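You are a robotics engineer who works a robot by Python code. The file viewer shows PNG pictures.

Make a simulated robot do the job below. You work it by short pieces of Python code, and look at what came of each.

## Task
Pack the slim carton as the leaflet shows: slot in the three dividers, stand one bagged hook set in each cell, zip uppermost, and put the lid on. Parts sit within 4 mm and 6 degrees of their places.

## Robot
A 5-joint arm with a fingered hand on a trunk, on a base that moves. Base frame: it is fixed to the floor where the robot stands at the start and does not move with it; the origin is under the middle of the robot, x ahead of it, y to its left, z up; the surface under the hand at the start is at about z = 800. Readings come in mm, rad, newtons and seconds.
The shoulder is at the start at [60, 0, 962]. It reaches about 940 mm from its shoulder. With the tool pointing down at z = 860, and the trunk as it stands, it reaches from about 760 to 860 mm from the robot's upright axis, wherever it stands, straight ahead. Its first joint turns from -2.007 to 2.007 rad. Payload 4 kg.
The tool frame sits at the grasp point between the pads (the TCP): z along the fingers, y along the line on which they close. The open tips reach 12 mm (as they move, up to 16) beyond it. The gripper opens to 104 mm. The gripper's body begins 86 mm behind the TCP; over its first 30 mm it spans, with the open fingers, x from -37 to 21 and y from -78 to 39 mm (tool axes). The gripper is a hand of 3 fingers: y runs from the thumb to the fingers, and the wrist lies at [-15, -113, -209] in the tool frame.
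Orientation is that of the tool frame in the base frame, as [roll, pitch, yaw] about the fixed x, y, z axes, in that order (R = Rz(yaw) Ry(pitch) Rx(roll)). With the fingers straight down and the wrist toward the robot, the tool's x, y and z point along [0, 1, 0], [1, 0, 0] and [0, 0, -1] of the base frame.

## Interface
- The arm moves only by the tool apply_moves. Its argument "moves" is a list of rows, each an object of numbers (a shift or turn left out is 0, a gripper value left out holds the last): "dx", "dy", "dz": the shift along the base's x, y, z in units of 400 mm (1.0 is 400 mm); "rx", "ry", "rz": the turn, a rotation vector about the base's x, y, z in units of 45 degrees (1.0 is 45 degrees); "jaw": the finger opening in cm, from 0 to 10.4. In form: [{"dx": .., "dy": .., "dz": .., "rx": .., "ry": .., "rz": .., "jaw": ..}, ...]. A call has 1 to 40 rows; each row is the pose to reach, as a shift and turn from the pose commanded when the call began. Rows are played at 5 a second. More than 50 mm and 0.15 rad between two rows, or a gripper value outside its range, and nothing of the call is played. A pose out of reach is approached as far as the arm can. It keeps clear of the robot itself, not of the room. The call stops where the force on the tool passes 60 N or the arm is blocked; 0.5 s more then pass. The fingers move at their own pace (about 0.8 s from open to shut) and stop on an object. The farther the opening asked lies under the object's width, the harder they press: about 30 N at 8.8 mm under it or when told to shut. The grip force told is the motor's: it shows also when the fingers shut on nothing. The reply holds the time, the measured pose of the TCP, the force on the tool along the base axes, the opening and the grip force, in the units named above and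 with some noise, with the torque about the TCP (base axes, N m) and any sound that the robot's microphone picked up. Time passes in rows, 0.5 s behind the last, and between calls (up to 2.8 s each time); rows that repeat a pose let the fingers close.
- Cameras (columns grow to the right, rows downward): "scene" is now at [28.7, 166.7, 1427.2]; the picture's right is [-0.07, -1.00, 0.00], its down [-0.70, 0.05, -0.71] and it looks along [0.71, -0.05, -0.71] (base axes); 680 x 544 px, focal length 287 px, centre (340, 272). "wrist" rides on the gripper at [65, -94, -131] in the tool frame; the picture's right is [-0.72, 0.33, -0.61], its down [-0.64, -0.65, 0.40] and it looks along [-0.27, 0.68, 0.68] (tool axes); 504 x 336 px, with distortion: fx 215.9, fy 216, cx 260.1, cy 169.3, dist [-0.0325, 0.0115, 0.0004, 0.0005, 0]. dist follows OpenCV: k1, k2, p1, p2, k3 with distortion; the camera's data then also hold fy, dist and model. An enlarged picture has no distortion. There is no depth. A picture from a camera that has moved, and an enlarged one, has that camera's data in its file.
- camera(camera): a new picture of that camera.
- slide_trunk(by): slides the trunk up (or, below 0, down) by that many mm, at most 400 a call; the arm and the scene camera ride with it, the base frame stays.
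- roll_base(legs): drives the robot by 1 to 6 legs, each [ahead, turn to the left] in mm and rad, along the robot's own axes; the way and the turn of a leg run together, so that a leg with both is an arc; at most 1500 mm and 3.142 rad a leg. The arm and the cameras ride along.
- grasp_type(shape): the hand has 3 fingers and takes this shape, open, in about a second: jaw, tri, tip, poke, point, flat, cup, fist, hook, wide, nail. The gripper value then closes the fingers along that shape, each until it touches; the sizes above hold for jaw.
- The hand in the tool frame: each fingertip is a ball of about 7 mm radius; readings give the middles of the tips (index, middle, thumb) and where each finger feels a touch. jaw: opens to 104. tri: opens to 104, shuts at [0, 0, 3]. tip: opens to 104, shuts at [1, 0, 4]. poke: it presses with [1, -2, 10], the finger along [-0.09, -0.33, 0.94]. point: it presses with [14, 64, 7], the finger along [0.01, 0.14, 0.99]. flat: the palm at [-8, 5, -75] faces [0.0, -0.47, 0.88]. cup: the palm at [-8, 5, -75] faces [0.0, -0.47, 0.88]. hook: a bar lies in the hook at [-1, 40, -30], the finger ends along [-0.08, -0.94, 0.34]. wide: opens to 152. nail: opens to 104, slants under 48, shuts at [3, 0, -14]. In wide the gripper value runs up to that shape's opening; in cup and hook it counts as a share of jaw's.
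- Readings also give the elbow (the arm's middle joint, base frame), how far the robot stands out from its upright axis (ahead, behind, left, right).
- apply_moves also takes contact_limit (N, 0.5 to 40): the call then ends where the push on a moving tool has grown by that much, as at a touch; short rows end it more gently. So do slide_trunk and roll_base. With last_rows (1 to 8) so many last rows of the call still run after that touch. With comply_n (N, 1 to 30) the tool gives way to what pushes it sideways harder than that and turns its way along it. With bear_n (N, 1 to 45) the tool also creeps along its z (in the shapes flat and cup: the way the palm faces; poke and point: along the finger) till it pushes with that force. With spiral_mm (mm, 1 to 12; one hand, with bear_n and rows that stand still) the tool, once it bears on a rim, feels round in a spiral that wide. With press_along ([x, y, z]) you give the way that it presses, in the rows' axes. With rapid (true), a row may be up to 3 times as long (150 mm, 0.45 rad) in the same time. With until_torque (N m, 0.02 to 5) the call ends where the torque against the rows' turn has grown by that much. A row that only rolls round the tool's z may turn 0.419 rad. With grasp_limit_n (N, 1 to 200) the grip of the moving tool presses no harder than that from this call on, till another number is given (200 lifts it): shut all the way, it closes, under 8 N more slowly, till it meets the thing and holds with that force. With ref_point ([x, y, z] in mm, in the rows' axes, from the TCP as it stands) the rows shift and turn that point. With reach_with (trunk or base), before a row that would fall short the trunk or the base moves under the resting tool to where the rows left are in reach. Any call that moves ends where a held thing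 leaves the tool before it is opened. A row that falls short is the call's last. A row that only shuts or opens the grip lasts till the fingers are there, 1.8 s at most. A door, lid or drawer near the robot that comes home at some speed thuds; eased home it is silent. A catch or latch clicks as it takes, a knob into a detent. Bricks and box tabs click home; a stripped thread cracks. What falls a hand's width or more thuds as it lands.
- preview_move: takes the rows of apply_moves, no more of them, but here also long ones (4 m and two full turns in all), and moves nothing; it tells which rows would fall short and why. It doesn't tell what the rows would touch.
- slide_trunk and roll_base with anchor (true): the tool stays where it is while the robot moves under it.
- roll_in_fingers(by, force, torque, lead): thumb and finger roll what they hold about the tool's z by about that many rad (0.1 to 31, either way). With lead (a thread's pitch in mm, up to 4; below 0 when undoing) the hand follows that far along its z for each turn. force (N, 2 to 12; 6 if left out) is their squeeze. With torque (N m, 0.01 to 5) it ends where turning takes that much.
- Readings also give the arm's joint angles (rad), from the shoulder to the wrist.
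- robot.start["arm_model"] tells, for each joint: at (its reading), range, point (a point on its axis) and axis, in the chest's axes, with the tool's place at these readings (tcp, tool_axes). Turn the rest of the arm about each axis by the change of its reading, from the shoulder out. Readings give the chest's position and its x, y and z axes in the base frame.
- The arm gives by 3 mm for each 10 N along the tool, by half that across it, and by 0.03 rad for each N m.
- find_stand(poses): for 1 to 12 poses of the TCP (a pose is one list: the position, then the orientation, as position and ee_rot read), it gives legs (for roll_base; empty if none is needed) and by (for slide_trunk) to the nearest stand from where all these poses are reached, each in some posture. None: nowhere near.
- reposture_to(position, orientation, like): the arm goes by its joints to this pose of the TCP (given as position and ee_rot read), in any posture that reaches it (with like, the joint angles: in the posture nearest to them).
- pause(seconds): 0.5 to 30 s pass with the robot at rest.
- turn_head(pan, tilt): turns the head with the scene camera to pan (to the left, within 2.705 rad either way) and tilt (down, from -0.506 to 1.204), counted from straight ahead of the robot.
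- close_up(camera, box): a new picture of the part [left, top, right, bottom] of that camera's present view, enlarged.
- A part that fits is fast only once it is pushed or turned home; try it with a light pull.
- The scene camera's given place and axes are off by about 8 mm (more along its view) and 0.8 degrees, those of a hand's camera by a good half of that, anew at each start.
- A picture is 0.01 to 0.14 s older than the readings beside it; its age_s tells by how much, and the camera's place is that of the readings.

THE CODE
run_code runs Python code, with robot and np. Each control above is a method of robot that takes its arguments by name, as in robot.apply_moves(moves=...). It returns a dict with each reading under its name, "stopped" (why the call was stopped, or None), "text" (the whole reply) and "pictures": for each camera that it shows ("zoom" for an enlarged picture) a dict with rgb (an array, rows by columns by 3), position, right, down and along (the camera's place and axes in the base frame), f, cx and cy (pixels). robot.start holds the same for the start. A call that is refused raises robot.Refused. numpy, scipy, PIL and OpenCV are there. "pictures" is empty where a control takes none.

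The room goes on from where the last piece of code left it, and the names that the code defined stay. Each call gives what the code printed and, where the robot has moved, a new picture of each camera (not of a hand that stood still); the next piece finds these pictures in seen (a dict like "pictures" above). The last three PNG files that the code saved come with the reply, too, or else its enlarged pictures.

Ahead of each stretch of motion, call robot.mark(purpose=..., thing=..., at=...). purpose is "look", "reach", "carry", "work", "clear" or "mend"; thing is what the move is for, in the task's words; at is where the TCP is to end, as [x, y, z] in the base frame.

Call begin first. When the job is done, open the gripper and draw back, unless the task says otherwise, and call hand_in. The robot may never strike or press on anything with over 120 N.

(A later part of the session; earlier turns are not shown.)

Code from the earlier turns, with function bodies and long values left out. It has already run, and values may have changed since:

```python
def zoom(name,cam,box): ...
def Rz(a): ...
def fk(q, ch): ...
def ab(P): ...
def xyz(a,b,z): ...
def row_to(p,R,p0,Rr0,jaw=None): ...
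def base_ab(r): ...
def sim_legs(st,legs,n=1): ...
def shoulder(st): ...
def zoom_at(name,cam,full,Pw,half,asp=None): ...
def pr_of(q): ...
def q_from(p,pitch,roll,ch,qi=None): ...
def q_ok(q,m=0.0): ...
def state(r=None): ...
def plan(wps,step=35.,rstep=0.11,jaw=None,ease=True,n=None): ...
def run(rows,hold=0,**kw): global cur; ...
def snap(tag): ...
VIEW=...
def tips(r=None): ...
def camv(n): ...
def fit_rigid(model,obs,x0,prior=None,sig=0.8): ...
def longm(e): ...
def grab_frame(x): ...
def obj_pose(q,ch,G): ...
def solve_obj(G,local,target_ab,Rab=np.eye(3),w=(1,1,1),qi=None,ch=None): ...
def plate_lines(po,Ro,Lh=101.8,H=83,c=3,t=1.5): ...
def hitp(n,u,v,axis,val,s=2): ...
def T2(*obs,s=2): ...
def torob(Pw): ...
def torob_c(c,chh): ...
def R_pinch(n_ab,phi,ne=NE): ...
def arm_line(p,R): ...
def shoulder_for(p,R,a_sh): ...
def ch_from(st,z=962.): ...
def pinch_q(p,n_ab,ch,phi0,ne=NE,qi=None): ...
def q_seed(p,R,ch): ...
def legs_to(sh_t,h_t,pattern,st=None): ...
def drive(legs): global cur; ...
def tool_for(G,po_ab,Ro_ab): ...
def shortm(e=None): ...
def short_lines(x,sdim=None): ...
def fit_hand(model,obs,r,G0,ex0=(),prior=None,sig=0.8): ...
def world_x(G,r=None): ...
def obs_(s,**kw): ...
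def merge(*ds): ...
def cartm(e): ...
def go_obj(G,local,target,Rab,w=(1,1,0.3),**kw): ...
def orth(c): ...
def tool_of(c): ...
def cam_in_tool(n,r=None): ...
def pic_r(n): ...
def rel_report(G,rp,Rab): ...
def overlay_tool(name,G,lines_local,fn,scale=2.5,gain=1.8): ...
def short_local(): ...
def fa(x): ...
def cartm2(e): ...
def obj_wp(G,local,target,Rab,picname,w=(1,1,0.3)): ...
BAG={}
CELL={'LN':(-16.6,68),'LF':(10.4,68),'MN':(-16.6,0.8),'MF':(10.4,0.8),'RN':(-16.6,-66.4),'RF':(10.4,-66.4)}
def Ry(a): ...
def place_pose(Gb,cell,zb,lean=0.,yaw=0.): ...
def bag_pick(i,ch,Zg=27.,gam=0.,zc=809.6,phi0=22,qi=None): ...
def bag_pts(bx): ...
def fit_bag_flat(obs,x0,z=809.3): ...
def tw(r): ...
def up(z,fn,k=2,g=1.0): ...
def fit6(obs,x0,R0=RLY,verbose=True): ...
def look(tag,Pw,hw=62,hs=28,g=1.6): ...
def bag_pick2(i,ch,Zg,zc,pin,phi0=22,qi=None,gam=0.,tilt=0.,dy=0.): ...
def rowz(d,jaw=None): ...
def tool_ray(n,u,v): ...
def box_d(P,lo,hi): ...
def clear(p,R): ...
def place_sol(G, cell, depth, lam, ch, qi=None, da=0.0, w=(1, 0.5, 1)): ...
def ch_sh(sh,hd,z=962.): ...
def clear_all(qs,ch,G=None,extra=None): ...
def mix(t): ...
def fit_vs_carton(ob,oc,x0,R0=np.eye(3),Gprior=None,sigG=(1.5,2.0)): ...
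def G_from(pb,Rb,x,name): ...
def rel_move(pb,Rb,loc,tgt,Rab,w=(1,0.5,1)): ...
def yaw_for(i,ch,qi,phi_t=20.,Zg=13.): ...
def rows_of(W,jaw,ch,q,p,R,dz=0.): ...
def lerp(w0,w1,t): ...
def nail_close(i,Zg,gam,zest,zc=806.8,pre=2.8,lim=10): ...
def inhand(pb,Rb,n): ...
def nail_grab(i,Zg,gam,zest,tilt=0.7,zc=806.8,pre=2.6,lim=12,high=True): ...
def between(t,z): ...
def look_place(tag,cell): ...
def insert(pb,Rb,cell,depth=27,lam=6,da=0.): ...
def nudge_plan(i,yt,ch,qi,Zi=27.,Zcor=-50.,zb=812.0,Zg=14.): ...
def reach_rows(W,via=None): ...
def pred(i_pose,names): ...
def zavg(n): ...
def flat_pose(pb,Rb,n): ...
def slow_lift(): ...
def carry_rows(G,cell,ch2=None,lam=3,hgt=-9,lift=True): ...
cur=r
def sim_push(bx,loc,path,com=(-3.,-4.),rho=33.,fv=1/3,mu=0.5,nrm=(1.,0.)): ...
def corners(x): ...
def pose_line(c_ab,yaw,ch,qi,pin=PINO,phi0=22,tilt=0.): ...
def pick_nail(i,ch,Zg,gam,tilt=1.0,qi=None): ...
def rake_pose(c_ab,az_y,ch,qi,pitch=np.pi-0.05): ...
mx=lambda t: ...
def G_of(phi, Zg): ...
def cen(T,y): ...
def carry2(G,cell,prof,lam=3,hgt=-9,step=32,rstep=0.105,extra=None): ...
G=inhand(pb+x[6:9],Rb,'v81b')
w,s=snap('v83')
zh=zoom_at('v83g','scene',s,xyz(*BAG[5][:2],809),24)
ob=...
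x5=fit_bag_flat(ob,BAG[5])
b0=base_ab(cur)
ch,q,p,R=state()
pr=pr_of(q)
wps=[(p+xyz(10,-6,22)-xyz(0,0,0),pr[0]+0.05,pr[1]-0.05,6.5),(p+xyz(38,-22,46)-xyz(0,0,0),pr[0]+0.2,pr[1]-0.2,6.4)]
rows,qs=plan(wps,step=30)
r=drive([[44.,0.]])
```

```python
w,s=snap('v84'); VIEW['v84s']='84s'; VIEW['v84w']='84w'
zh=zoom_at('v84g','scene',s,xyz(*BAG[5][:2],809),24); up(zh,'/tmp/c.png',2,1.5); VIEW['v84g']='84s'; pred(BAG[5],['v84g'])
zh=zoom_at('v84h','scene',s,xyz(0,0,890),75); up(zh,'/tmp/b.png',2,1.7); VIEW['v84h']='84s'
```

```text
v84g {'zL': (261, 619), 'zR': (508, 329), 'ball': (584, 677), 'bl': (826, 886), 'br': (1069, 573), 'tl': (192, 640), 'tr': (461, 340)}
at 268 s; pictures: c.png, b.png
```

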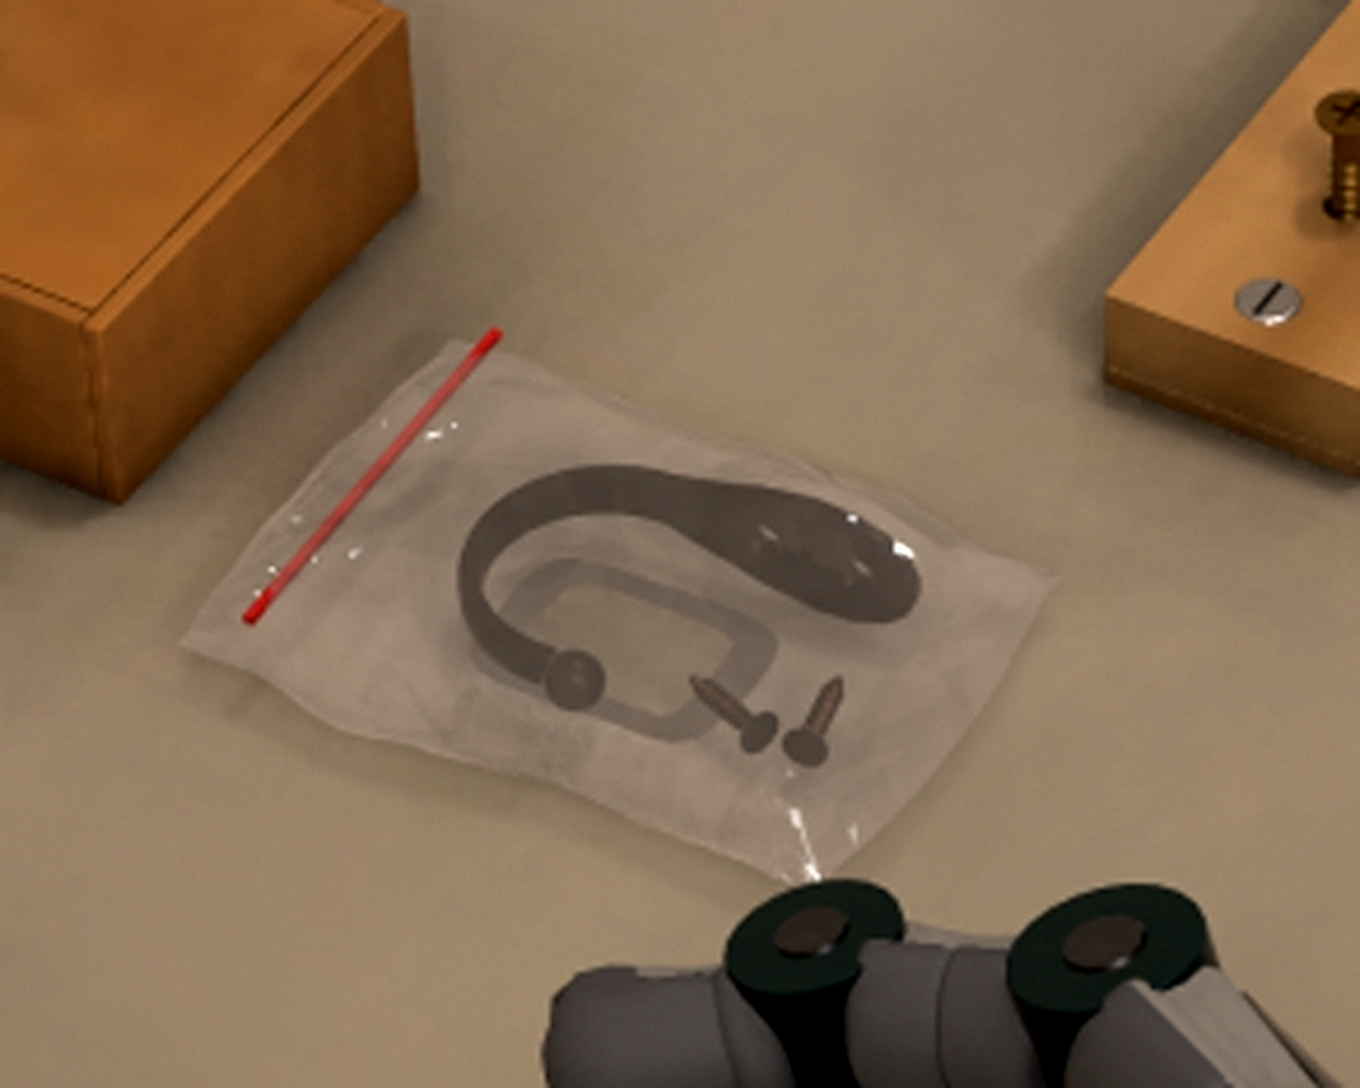

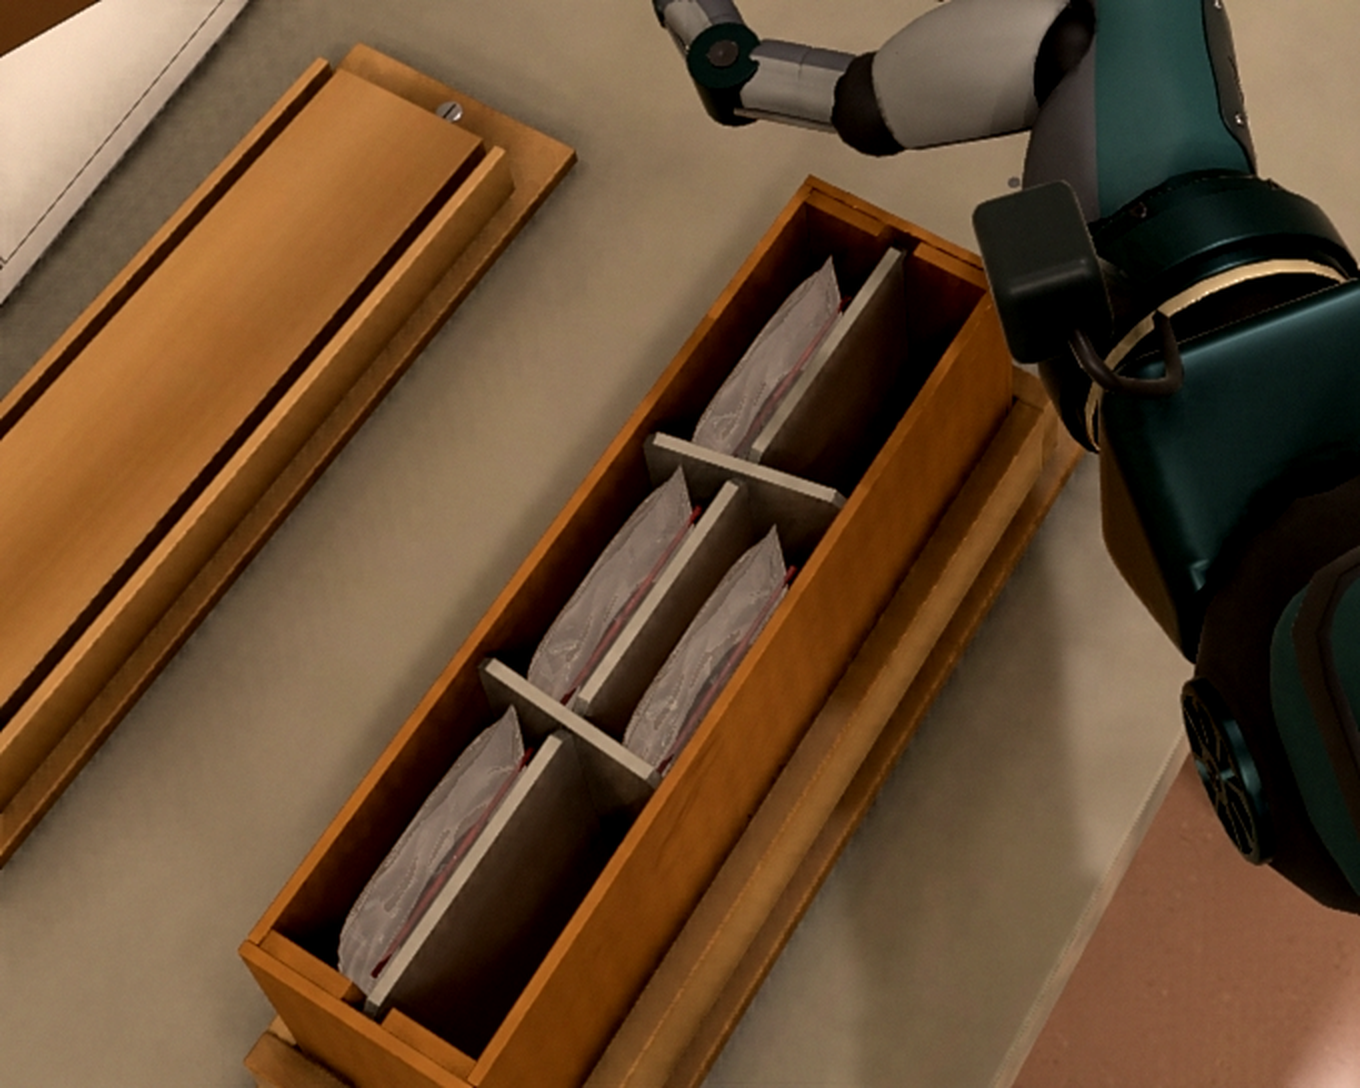

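```python
ch,q,p,R=state(); BAG[5]=np.r_[169.3,-360.0,np.radians(1.5)]
qi=np.array([-1.1,1.15,0.7,0.55,0.55])
yt=yaw_for(5,ch,qi,phi_t=19)
for Zi,Zc in ((27,-46),(24,-52),(22,-57),(20,-63)):
    W,bn=nudge_plan(5,yt,ch,qi,Zi=Zi,Zcor=Zc)
    print([ (q_from(*w_,ch,qi)[0].round(2).tolist(),round(q_from(*w_,ch,qi)[1],1)) for w_ in W])
wp,e,qq=place_sol(G,'RN',30,5,ch); print('  place',qq.round(2),e.round(1))
```

```text
c0 [ 182.2 -359.2] c1 [ 187.5 -328.2] c2 [ 179.  -337.6] bag -> [ 165.7 -343.3] 23.0
[([-1.07, 1.39, 0.21, 0.81, 0.52], np.float64(2.1)), ([-1.07, 1.42, 0.21, 0.78, 0.52], np.float64(1.6)), ([-1.11, 1.2, 0.64, 0.57, 0.55], np.float64(0.0)), ([-1.09, 1.21, 0.62, 0.59, 0.53], np.float64(0.0))]
c0 [ 179.2 -359.3] c1 [ 184.3 -327.2] c2 [ 178.6 -335.4] bag -> [ 165.2 -341.1] 23.0
[([-1.07, 1.39, 0.21, 0.82, 0.51], np.float64(1.3)), ([-1.07, 1.42, 0.21, 0.79, 0.51], np.float64(0.8)), ([-1.1, 1.18, 0.68, 0.55, 0.55], np.float64(0.0)), ([-1.09, 1.2, 0.65, 0.58, 0.53], np.float64(0.0))]
c0 [ 177.2 -359.4] c1 [ 182.1 -326.2] c2 [ 178.2 -333.6] bag -> [ 164.8 -339.3] 23.0
[([-1.07, 1.39, 0.21, 0.82, 0.51], np.float64(0.8)), ([-1.07, 1.42, 0.21, 0.79, 0.51], np.float64(0.3)), ([-1.1, 1.17, 0.71, 0.54, 0.55], np.float64(0.0)), ([-1.09, 1.19, 0.67, 0.56, 0.54], np.float64(0.0))]
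c0 [ 175.2 -359.4] c1 [ 179.8 -324.8] c2 [ 177.7 -331.4] bag -> [ 164.3 -337.1] 23.0
[([-1.07, 1.39, 0.21, 0.83, 0.5], np.float64(0.3)), ([-1.07, 1.37, 0.3, 0.76, 0.5], np.float64(0.0)), ([-1.1, 1.15, 0.74, 0.53, 0.55], np.float64(0.0)), ([-1.1, 1.17, 0.7, 0.55, 0.54], np.float64(0.0))]
  place [-1.22  0.57  2.51 -1.59  1.6 ] [-0.1  0.4  2.5]
at 268 s; pictures: none, as the robot has not moved
```

```python
def nudge_plan2(i,yt,ch,qi,Zi=27.,Zcor=-46.,zb=812.0,Zg=14.,t0=0.):
    bx=BAG[i]; Rb=Rz(bx[2])[:2,:2]; Rn=Rz(yt)[:2,:2]
    cor=bx[:2]+Rb@[Zcor,0]; cn=cor+Rn@[-Zcor,0]
    half=Rn@[0,38.6]
    i0=bx[:2]+Rb@[Zi,-35.5]; i1=cn+Rn@[Zi-1,-33.3]
    c0=i0+half; c1=i1+half; c2=cn+Rn@[Zg+0.5,0]
    W=[pose_line(np.r_[c,z],yt,ch,qi,tilt=t)[0] for c,z,t in [(c0,zb+22,t0),(c0,zb+0.3,t0),(c1,zb,0),(c2,zb+0.5,0)]]
    print('c0',c0.round(1),'c1',c1.round(1),'c2',c2.round(1),'bag ->',cn.round(1),np.degrees(yt).round(1))
    return W,np.r_[cn,yt]
W,bn=nudge_plan2(5,yt,ch,qi,Zi=22,Zcor=-57,t0=-2.0)
print([ (q_from(*w_,ch,qi)[0].round(2).tolist(),round(q_from(*w_,ch,qi)[1],1)) for w_ in W])
def reach_rows2(W,prof,step=42,rstep=0.13):
    ch,q,p,R=state(); p0r=np.array(pr_of(q)); p1r=np.array(W[0][1:]); mx=lambda t: tuple(p0r*(1-t)+p1r*t)
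    def bt(t,z): P_=p*(1-t)+W[0][0]*t; P_[2]=z; return P_
    wps=[(bt(t,z),*mx(u),j) for t,z,u,j in prof]
    rows,qs=plan(wps,step=step,rstep=rstep)
    n=max(3,int(np.ceil(np.linalg.norm(W[2][0]-W[1][0])/7)))
    seq=[W[0],lerp(W[0],W[1],0.6),W[1],W[1]]+[lerp(W[1],W[2],(k+1)/n) for k in range(n)]+[W[2],W[3]]
    pm=np.array(cur['position']); off=p-pm if np.linalg.norm(p-pm)>2.5 else np.zeros(3)
    qi=qs[-1]
    for w_ in seq:
        qi,e=q_from(w_[0]+off,w_[1],w_[2],ch,qi); assert e<0.5 and q_ok(qi),(e,qi); qs.append(qi); rows.append(row_to(*fk(qi,ch),p,R,6.15))
    print(len(rows),'off',off.round(1),{k:v for k,v in clear_all(qs,ch).items() if v[0]<60},np.min(qs,0).round(2),qs[-1].round(2)); return rows,qs
rows,qs=reach_rows2(W,[(0.35,955,0.4,6.3),(0.75,905,0.85,6.15),(0.96,852,1.0,6.15)])
print([round(q_[2],2) for q_ in qs]); pv=robot.preview_move(moves=rows); print(pv['text'][:400])
```

```text
c0 [ 177.2 -359.4] c1 [ 182.1 -326.2] c2 [ 178.2 -333.6] bag -> [ 164.8 -339.3] 23.0
[([-1.07, 1.27, 0.47, 0.66, 0.51], np.float64(0.0)), ([-1.07, 1.28, 0.49, 0.62, 0.51], np.float64(0.0)), ([-1.1, 1.17, 0.71, 0.54, 0.55], np.float64(0.0)), ([-1.09, 1.19, 0.67, 0.56, 0.54], np.float64(0.0))]
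23 off [0. 0. 0.] {'carton': (54.3, 0, 34), 'table': (6.3, 15, 3), 'board': (39.2, 14, 8), 'screws': (40.7, 15, 22), 'lid': (28.3, 20, 1)} [-1.17  0.34  0.47 -0.87  0.51] [-1.09  1.19  0.67  0.56  0.54]
[np.float64(2.25), np.float64(2.19), np.float64(2.12), np.float64(2.02), np.float64(1.89), np.float64(1.74), np.float64(1.57), np.float64(1.39), np.float64(1.2), np.float64(1.02), np.float64(0.84), np.float64(0.61), np.float64(0.47), np.float64(0.48), np.float64(0.49), np.float64(0.49), np.float64(0.55), np.float64(0.59), np.float64(0.64), np.float64(0.67), np.float64(0.71), np.float64(0.71), np.float64(0.67)]
every row is in reach
fingertips at the last pose, as now bent (base frame): [[786.0, -325.0, 811.0], [743.0, -305.0, 850.0], [741.0, -262.0, 812.0]]
at 268 s; pictures: scene, wrist
```

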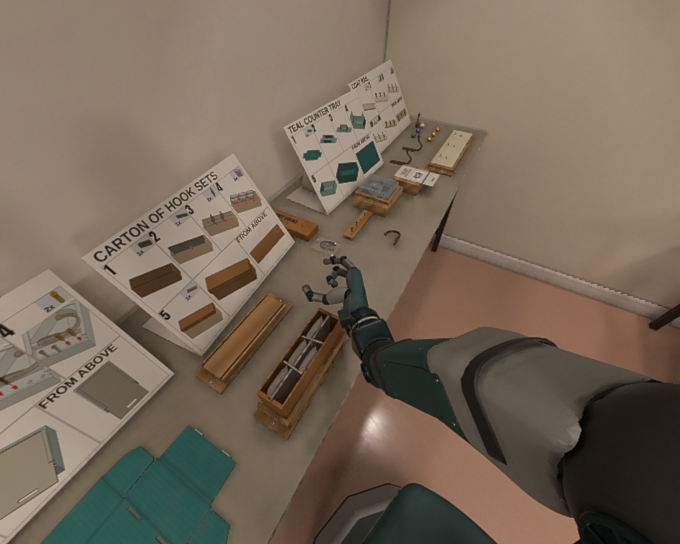

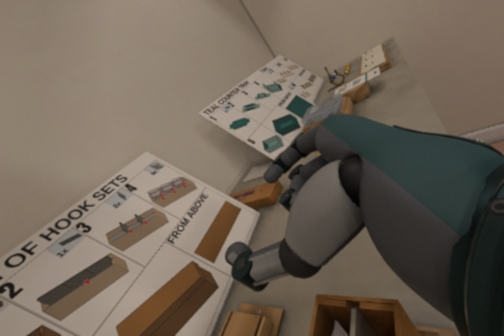

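```python
robot.mark(purpose='reach',thing='bagged hook set',at=list(map(float,W[3][0])))
r=run(rows); print(cur['fingertips'],cur.get('touch'))
look('85',xyz(bn[0]+8,bn[1]+4,808),hw=72,hs=24); pred(bn,['v85a','v85h'])
```

```text
t 273.3 stop None abz [ 180.  -333.5  808.5] F [-0.5 -0.5  0.8] T [-0.01, 0.0, 0.0] open 61.2 grip 0.1 q [-1.093  1.19   0.663  0.572  0.536] cz 971.6
[[0.7, 37.6, -3.1], [-8.9, -2.7, -46.4], [0.3, -38.7, -5.3]] None
v85a {'zL': (228, 391), 'zR': (414, 39), 'ball': (549, 462), 'bl': (814, 743), 'br': (878, 319), 'tl': (135, 386), 'tr': (348, 27)}
v85h {'zL': (374, 717), 'zR': (461, 371), 'ball': (714, 688), 'bl': (1048, 825), 'br': (1109, 464), 'tl': (296, 759), 'tr': (395, 397)}
at 273 s; pictures: scene, wrist, c.png, b.png
```

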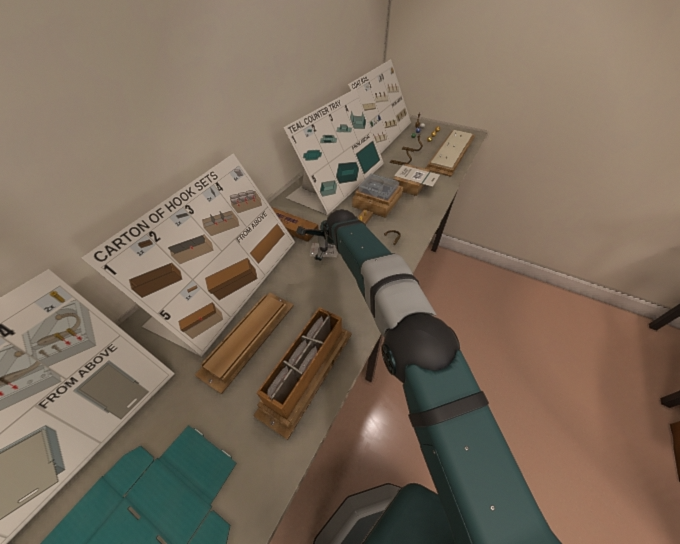

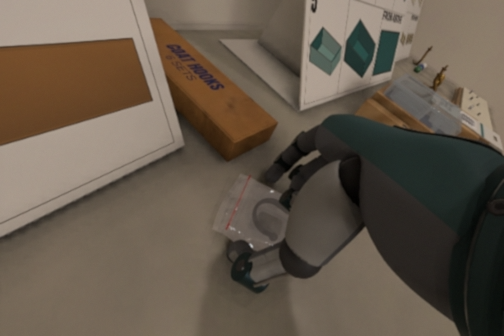

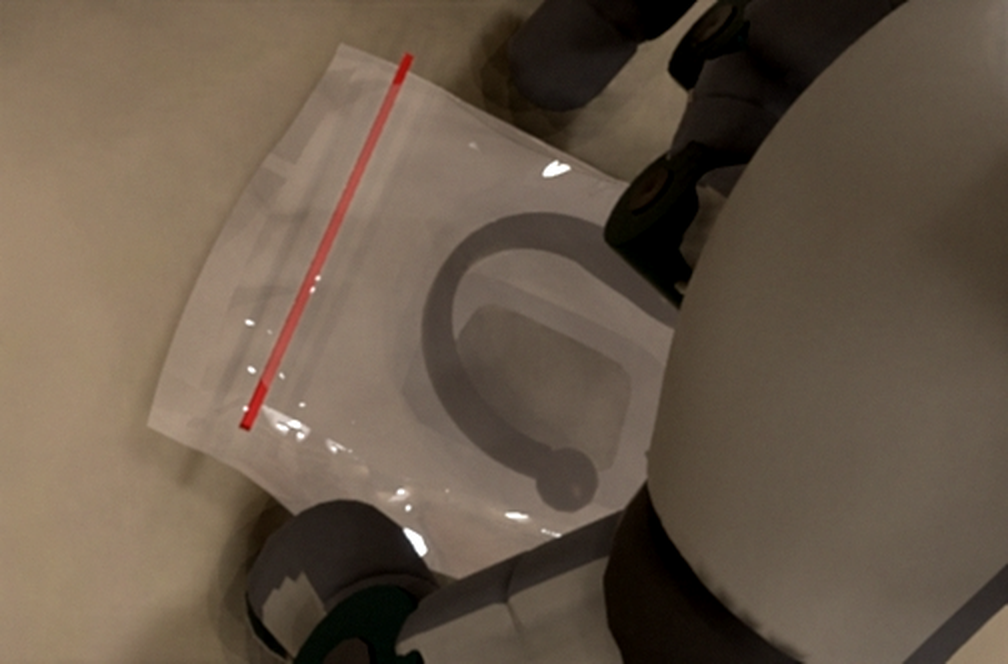

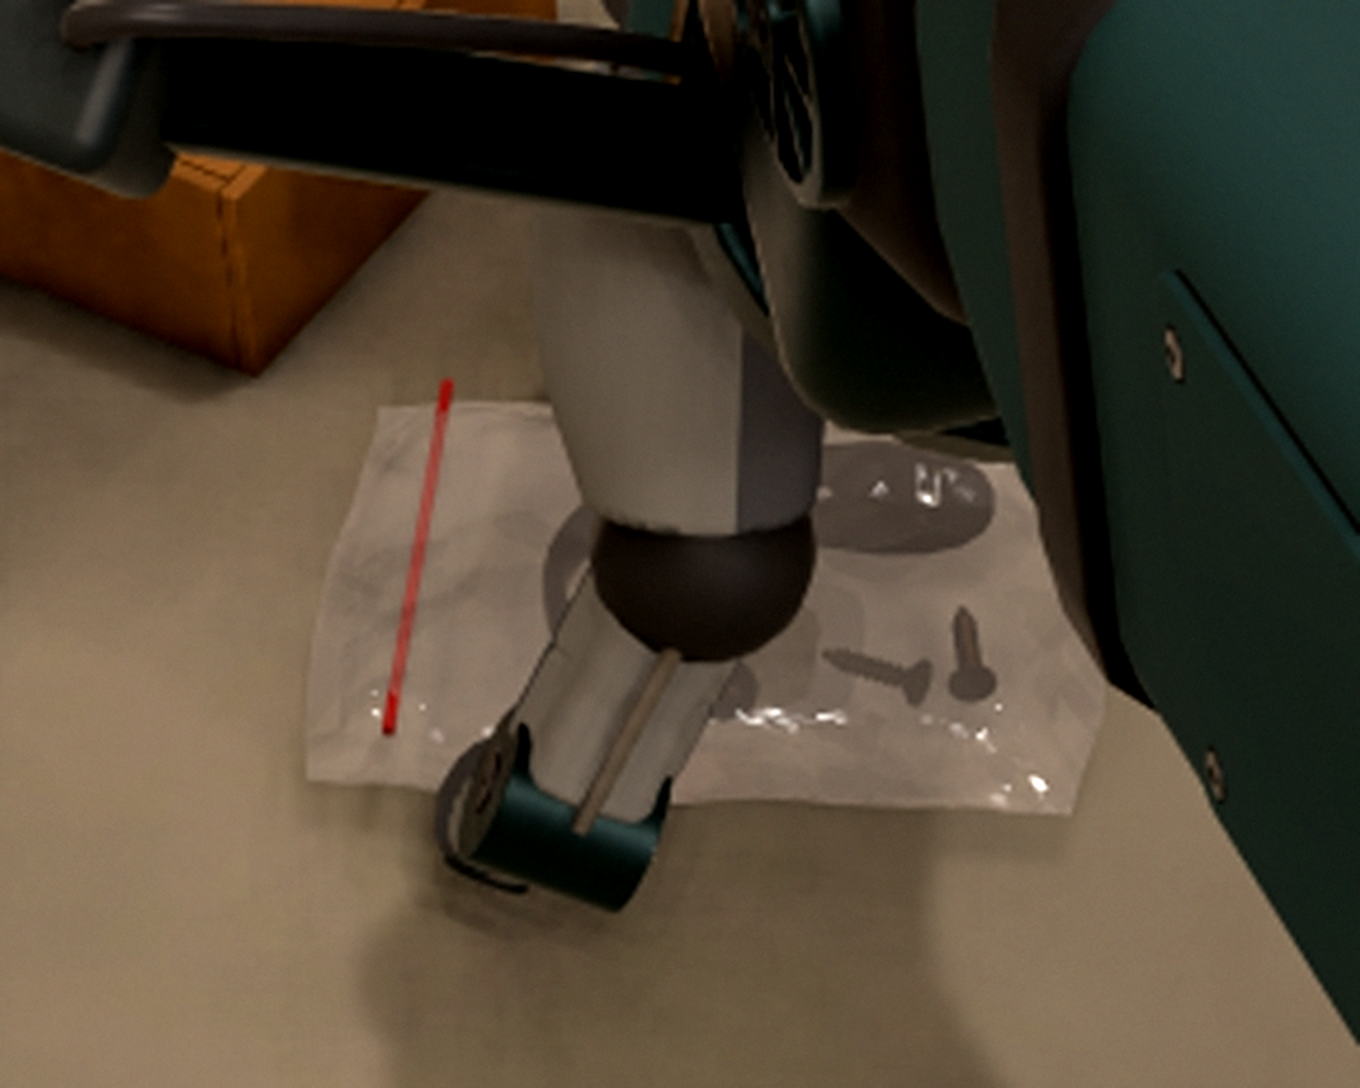

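```python
ob=obs_(2,zL=[('v85a',245,430),('v85h',389,733)],zR=[('v85a',409,54),('v85h',447,380)],tl=[('v85a',147,425),('v85h',306,778)],tr=[('v85a',341,43),('v85h',380,408)],ball=[('v85a',567,480)],bl=[('v85h',1072,813)])
pb,Rb=fit6(ob,np.r_[bn[:2],809,0,0,bn[2]])
xf=flat_pose(pb,Rb,'v85a'); print(xf[:2],np.degrees(xf[2]))
G_=inhand(pb,Rb,'v85a'); print(ab(np.array(pic_r('v85a')['position'])).round(1), ab(state()[2]).round(1),zavg('v85a'))
ch,q,p,R=state(); BAG[5]=xf
for gam in (0,-1,-2): print(gam,pick_nail(5,ch,14,gam,tilt=0.7,qi=q)[4])
```

```text
pos [ 162.8 -338.8  809.7] rot deg [-0.4 -0.  26.1] off [0.5 1.  1.5] res [-0.6 -0.5 -0.5 -0.3  0.  -0.6  0.4  0.1  0.7  1.   1.6 -0.2 -0.5 -0.2 -0.1  0.2  0.3  0.1 -1.3  0.3  0.4  0.7  1. ]
[ 163.429 -338.974] 26.074576350152903
G [-14.7  -0.8  -8.1] rel lean 19.6 skew -3.3 tilt 0.6
tip [ -0.  -39.3  14. ] touch None
tip [-2.8 36.9 17.2] touch None
[ 178.4 -333.1  807. ] [ 179.3 -333.4  808.1] 807.8597021658735
0 16.58079026625295
-1 17.45143591041119
-2 18.339289291862652
at 273 s; pictures: none, as the robot has not moved
```

```python
G=nail_grab(5,13.5,-1.3,zavg('v85a'),zc=806.8,high=False,lim=10)
r=slow_lift()
w,s=snap('v86'); za=zoom('v86b','wrist',[180,130,324,266]); up(za,'/tmp/c.png',2,1.7); VIEW['v86b']='86w'
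```

```text
phi 17.7 Pc [ 177.1 -332.9  807.1]
t 274.8 stop None abz [ 180.9 -331.5  801.7] F [ 0.7 -0.2  4.8] T [0.06, 0.04, -0.03] open 56.3 grip 4.8 q [-1.096  1.22   0.614  0.606  0.499] cz 971.6
    touch: [[-0.2, 27.0, -4.5], -, [-2.2, -30.9, -1.9]]
[(array([ 192.2, -363.3,  808.9]), array([-1.4,  6.5, -3.2])), (array([ 164.3, -301.3,  809.5]), array([ 1.3, -3.3, -6.4]))] [[-0.6, 33.5, -8.0], [-9.4, -2.8, -52.8], [0.0, -34.5, -7.9]] [[-0.2, 27.0, -4.5], None, [-2.2, -30.9, -1.9]]
t 278.1 stop None abz [ 179.1 -330.6  806. ] F [ 0.4  0.2 -0.1] T [-0.01, 0.03, -0.03] open 53.7 grip 9.8 q [-1.096  1.21   0.623  0.609  0.499] cz 971.6
    touch: [[0.0, 27.3, -6.2], -, [2.9, -28.9, -1.9]]
[(array([ 188.8, -358.4,  815.5]), array([ 0. ,  2.1, -3.8])), (array([ 162.9, -302.4,  816.3]), array([ 6.1, -1.1, -7.3]))] [[0.3, 29.2, -10.1], [-9.0, -1.4, -58.3], [0.3, -32.5, -10.4]] [[0.0, 27.3, -6.2], None, [2.9, -28.9, -1.9]]
at 278 s; pictures: scene, wrist, c.png
```

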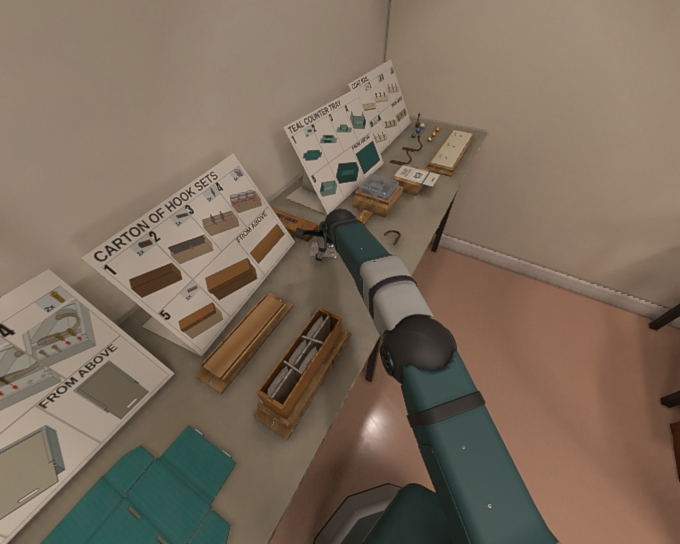

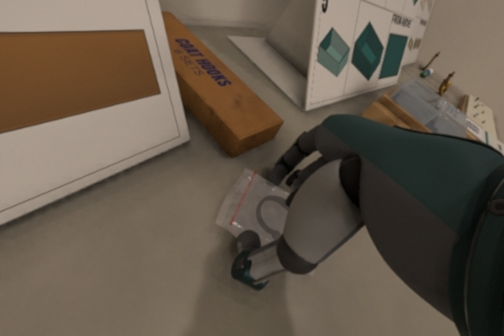

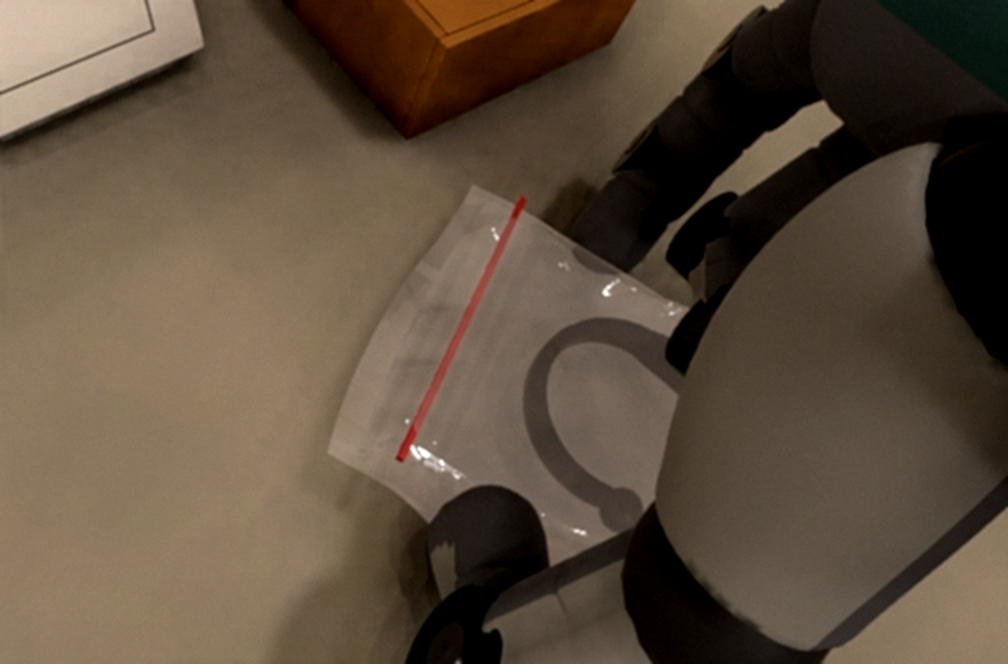

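```python
ob=obs_(2,zL=[('v86b',401,460)],zR=[('v86b',523,198)],tl=[('v86b',329,452)],tr=[('v86b',473,185)],ball=[('v86b',620,509)])
pb,Rb=fit6(ob,np.r_[163,-339,811,0,0,np.radians(25)])
G=inhand(pb,Rb,'v86b')
robot.mark(purpose='carry',thing='bagged hook set',at=list(map(float,xyz(-7,-67,925))))
r=run([{'dz':d/400} for d in (0.5,1.3,2.6,5,9,15,23,32)]); print(cur['fingertips'],cur.get('touch'))
w,s=snap('v87'); za=zoom('v87b','wrist',[180,130,324,266]); up(za,'/tmp/c.png',2,1.7); VIEW['v87b']='87w'
zl=zoom_at('v87l','wrist',w,xyz(320,-383,826),95); up(zl,'/tmp/a.png',2,1.5); VIEW['v87l']='87w'
rows,ca,wp=carry2(G,'RN',[(0.03,872,0.03),(0.17,918,0.17),(0.48,962,0.5),(0.8,977,0.85)],step=34,rstep=0.11)
print(robot.preview_move(moves=rows)['text'][:200])
```

```text
pos [ 162.7 -339.4  810.5] rot deg [-0.2 -3.6 26.2] off [0. 0. 0.] res [-0.5 -0.4  0.2 -0.4  0.6  0.2 -0.3  0.2 -0.1  0.3  0.   0.   0. ]
G [-15.4   0.8 -10.5] rel lean 14.5 skew -1.7 tilt 1.5
tip [ -2.8 -28.9  14.4] touch [  1.  -27.   15.2]
tip [-4.6 32.7 16.2] touch [ 3.1 29.2 20.7]
t 280.1 stop None abz [ 178.9 -330.8  838.6] F [-0.6 -0.6  0.3] T [0.02, 0.0, -0.04] open 53.7 grip 9.9 q [-1.096  1.171  0.604  0.667  0.499] cz 971.6
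    touch: [[-0.5, 27.2, -6.2], -, [2.7, -28.8, -2.0]]
[[0.3, 29.2, -10.1], [-8.5, -2.7, -59.7], [0.3, -32.5, -10.4]] [[-0.5, 27.2, -6.2], None, [2.7, -28.8, -2.0]]
pre-place [-1.23  0.48  2.52 -1.57  1.72] [-0.   0.1  1. ] [ -6.6 -65.8 962.6]
19 {'bag-carton': (8.3, 17)} [-1.1   1.11  2.52  0.64  1.72] [7, 19, 36, 53, 70, 83, 95, 106]
every row is in reach
fingertips at the last pose, as now bent (base frame): [[524.0, -104.0, 960.0], [471.0, -85.0, 943.0], [508.0, -45.0, 962.0]]
at 280 s; pictures: scene, wrist, c.png, a.png
```

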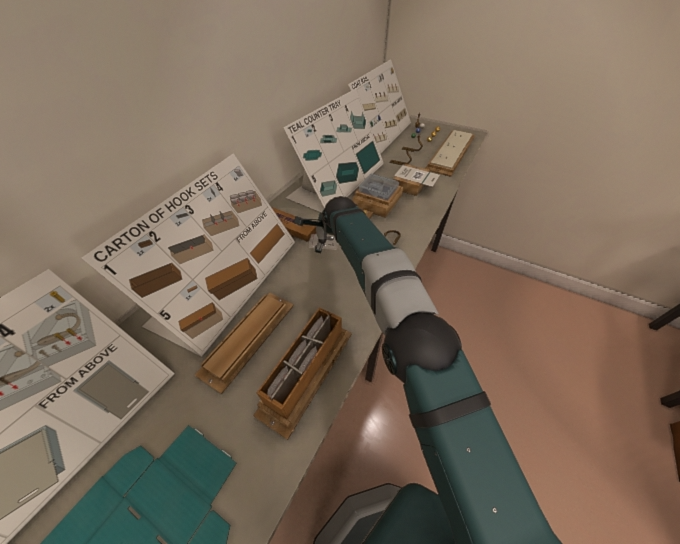

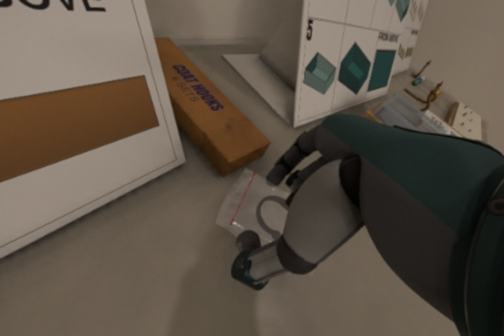

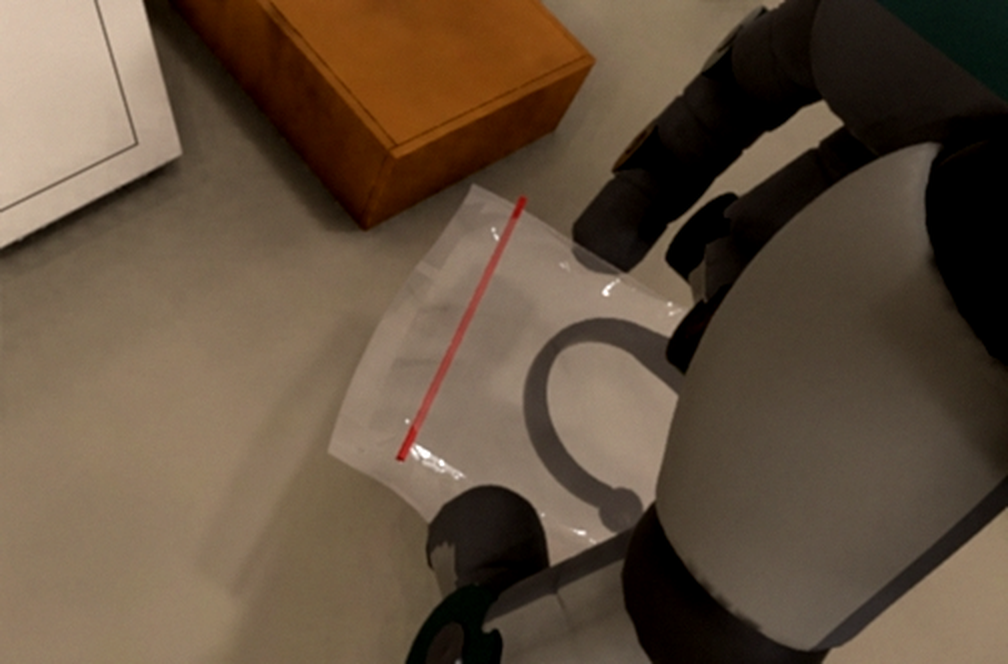

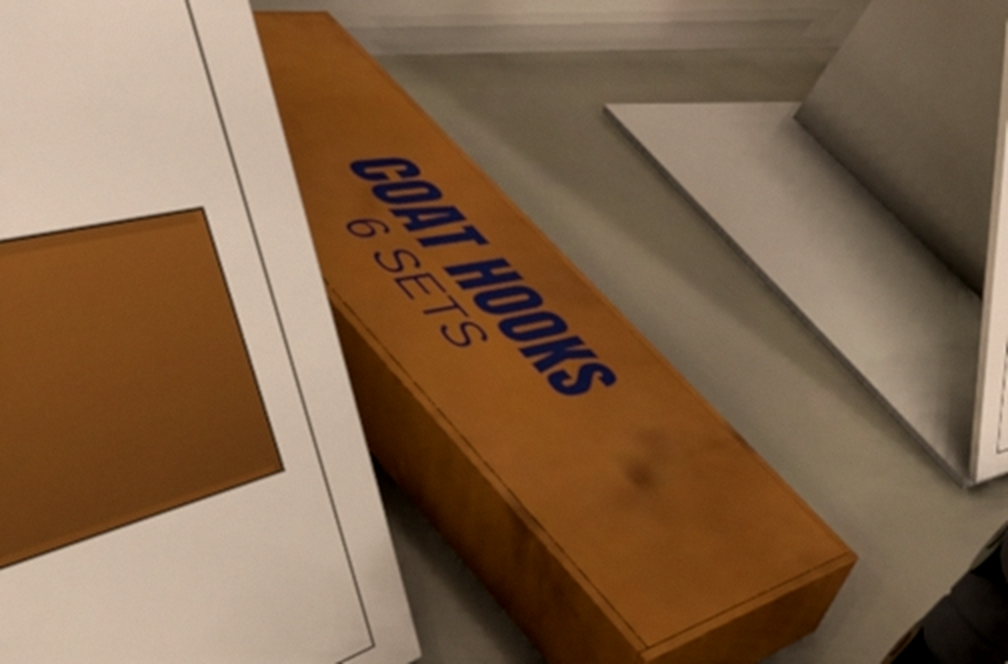

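```python
robot.mark(purpose='carry',thing='bagged hook set',at=list(map(float,wp[0])))
r=run(rows); print(cur['fingertips'],cur.get('touch'))
look_place('88','RN')
```

```text
t 284.4 stop None abz [ -5.9 -65.  962.7] F [-0.4  0.2  1.2] T [0.02, 0.03, 0.01] open 53.2 grip 10.2 q [-1.227  0.478  2.519 -1.562  1.707] cz 971.6
    touch: [[-1.6, 27.5, -6.0], -, [3.3, -27.7, -5.9]]
[[0.8, 30.3, -10.8], [-8.5, -2.7, -59.7], [-0.1, -31.2, -12.1]] [[-1.6, 27.5, -6.0], None, [3.3, -27.7, -5.9]]
at 284 s; pictures: scene, wrist, c.png, b.png, a.png
```

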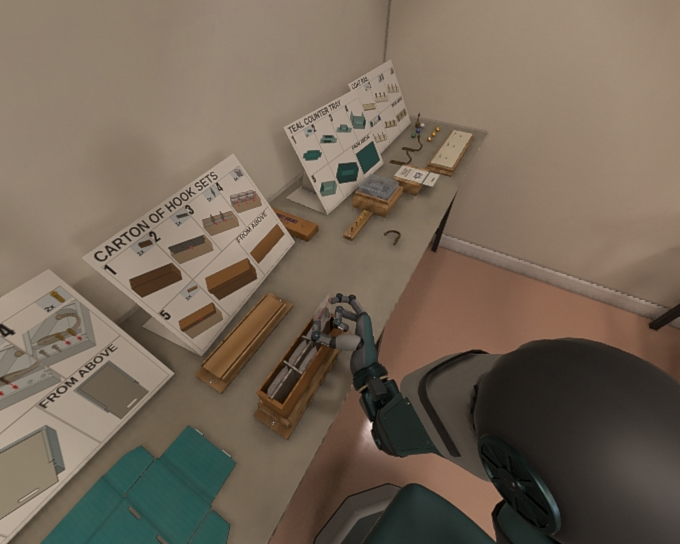

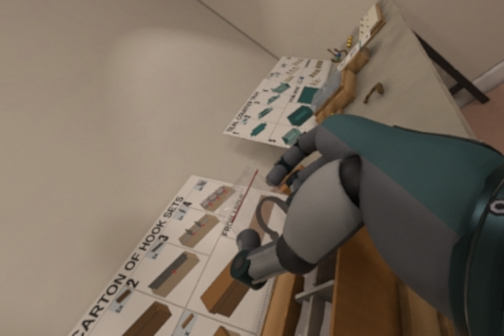

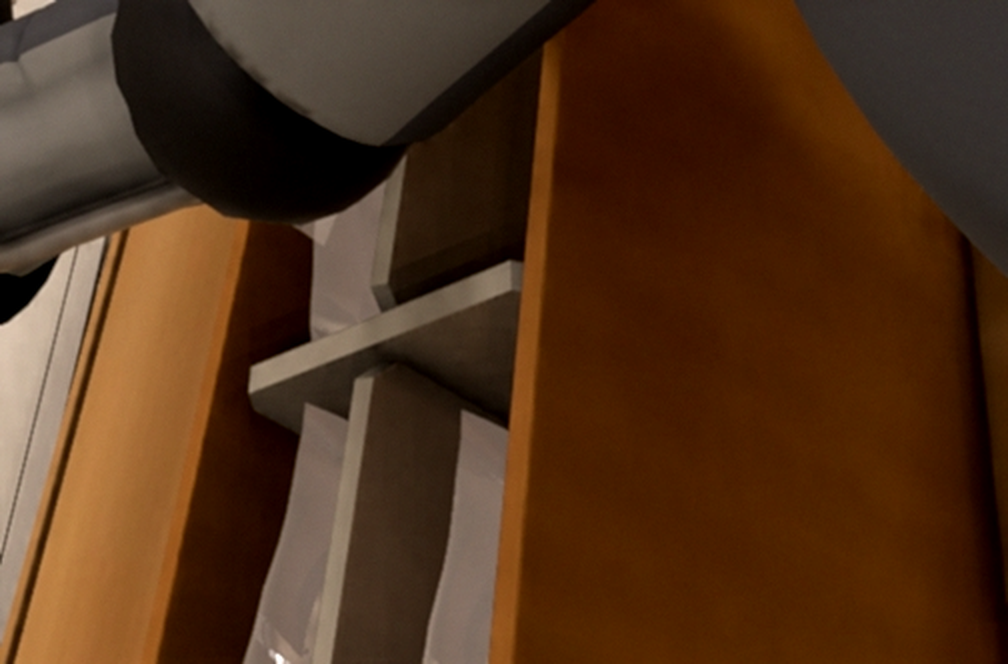

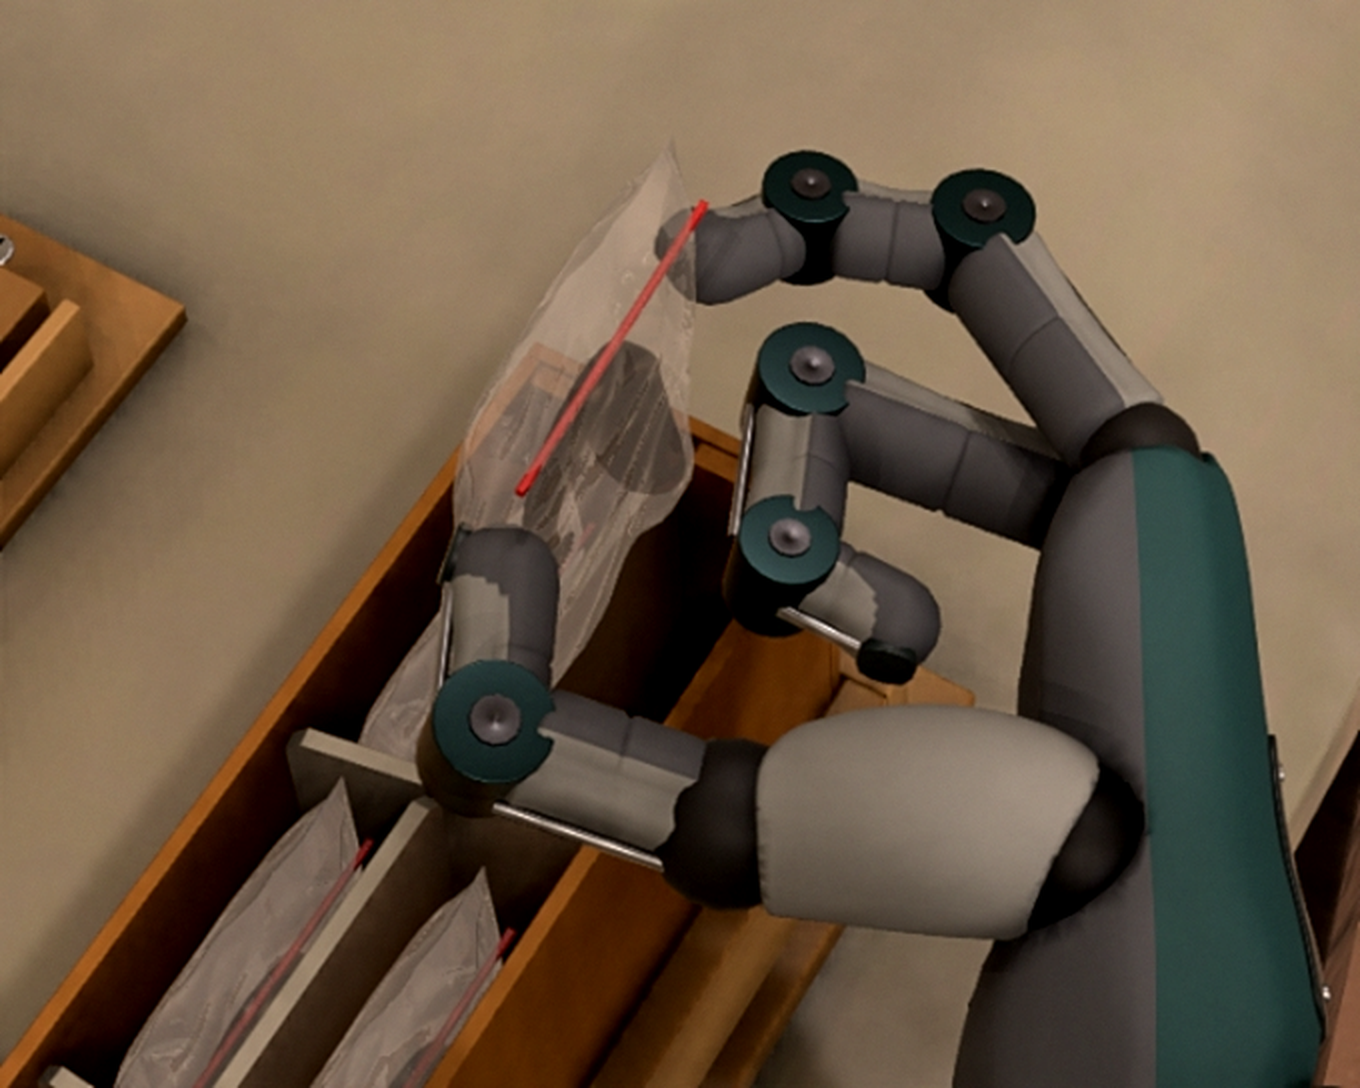

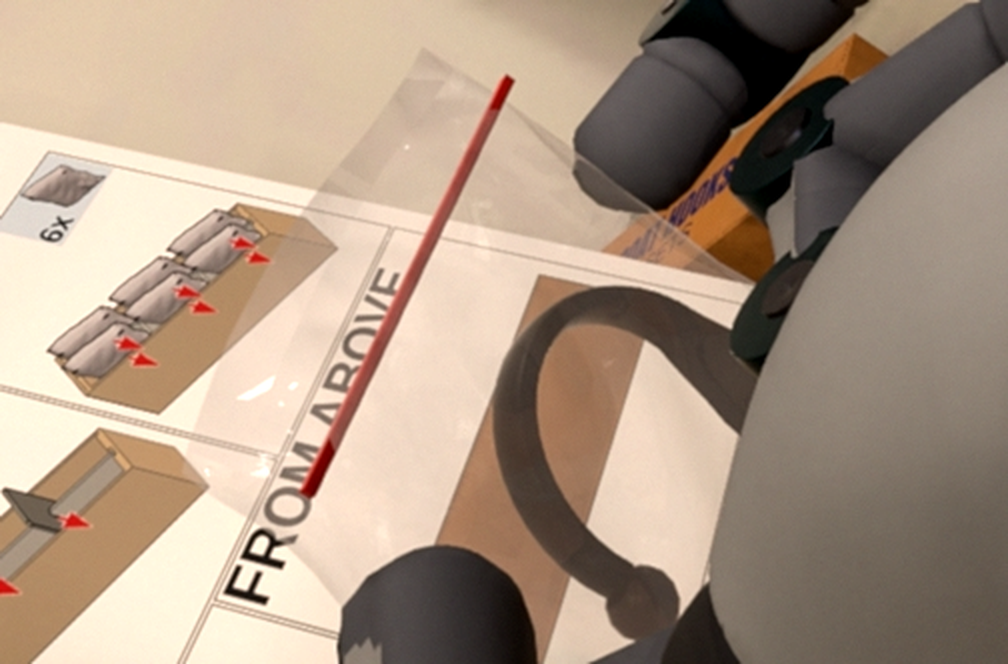

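```python
ob=obs_(2,zL=[('v88b',308,496),('v88h',520,494)],zR=[('v88b',509,77),('v88h',703,204)],tl=[('v88b',183,460)],tr=[('v88b',423,47),('v88h',672,138)],ball=[('v88b',642,601)],bl=[('v88a',323,246)])
oc=obs_(2,s2L=[('v88a',364,376),('v88h',417,805)],s2R=[('v88a',381,286)],h2fR=[('v88a',251,366),('v88h',308,729)],h2fL=[('v88a',249,393),('v88h',299,742)],h2nR=[('v88a',510,260)],h2nL=[('v88a',510,292)],fR=[('v88h',535,343)])
pb,Rb,x=fit_vs_carton(ob,oc,np.r_[-15,-67,946,0,0.0,0],Gprior=G,sigG=(2,4))
G=inhand(pb+x[6:9],Rb,'v88b')
c=CELL['RN']; ch,q,p,R=state()
wpa,Gc=rel_move(pb,Rb,[0,0,-40.5],[c[0]-0.3,c[1],899.],Ry(np.radians(4)))
wp,Gc=rel_move(pb,Rb,[0,0,-40.5+30],[c[0]+0.5,c[1],896.5],Ry(np.radians(5)))
rows=rows_of([wpa]+[lerp(wpa,wp,t) for t in (0.25,0.5,0.75,1.0)],None,ch,q,p,R); print(robot.preview_move(moves=rows)['text'][:300])
```

```text
pos [-12.4 -66.3 945.3] rot deg [ 1.5 -4.1  3.7] offw [-0.6  1.1 -0.2] offs [-1.1  6.1  5.7] 
res [ -0.9  -4.3  -1.5   2.5   1.5  -1.6  -0.2   0.4   0.6   3.2   0.4  -0.7  -1.9  -1.3   0.1   0.6  -0.4   0.   -1.1   0.1  -1.4   5.   -2.3  -2.1   3.1 -18.3
   4.5  -6.1   1.4 -18.6   3.3  -4.8  -0.1  17.4  -1.6  17.3  -2.3   4.1  -0.3   0.6  -0.1  -0.6   3.4   3.2   0.1   0.5   0.3   0.5  -1.9   0.7]
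bottom seam centre [ -5.8 -64.9 905.2] shoulder centre [-10.5 -65.5 917.4]
G [-14.8  -0.3 -10.3] rel lean 6.8 skew -0.0 tilt -1.3
tip [ -3.1 -30.6  15.4] touch [  2.  -27.9  13.6]
tip [-2.9 30.9 14.4] touch [ 2.8 27.3 18.5]
shift [ 0.4  0.4 -6.9] q [-1.22  0.4   2.54 -1.42  1.6 ] err [ 0.1 -0.2  2.9] {'carton': (38.1, 8), 'holder': (116.5, 42), 'table': (99.8, 56), 'rack': (190.4, 3), 'board': (360.3, 1), 'screws': (373.5, 1), 'lid': (366.9, 1), 'fence': (101.4, 42), 'rackplate': (198.9, 3)}
shift [ -0.2   0.4 -39.5] q [-1.22  0.51  2.53 -1.49  1.59] err [-0.   0.   2.8] {'carton': (7.1, 8), 'holder': (90.1, 42), 'table': (74.1, 56), 'rack': (171.5, 3), 'board': (349.7, 1), 'screws': (365.2, 1), 'lid': (357.7, 1), 'fence': (73.9, 22), 'rackplate': (177.4, 3)}
every row is in reach
fingertips at the last pose, as now bent (base frame): [[523.0, -104.0, 924.0], [468.0, -85.0, 912.0], [507.0, -45.0, 923.0]]
at 284 s; pictures: scene, wrist
```

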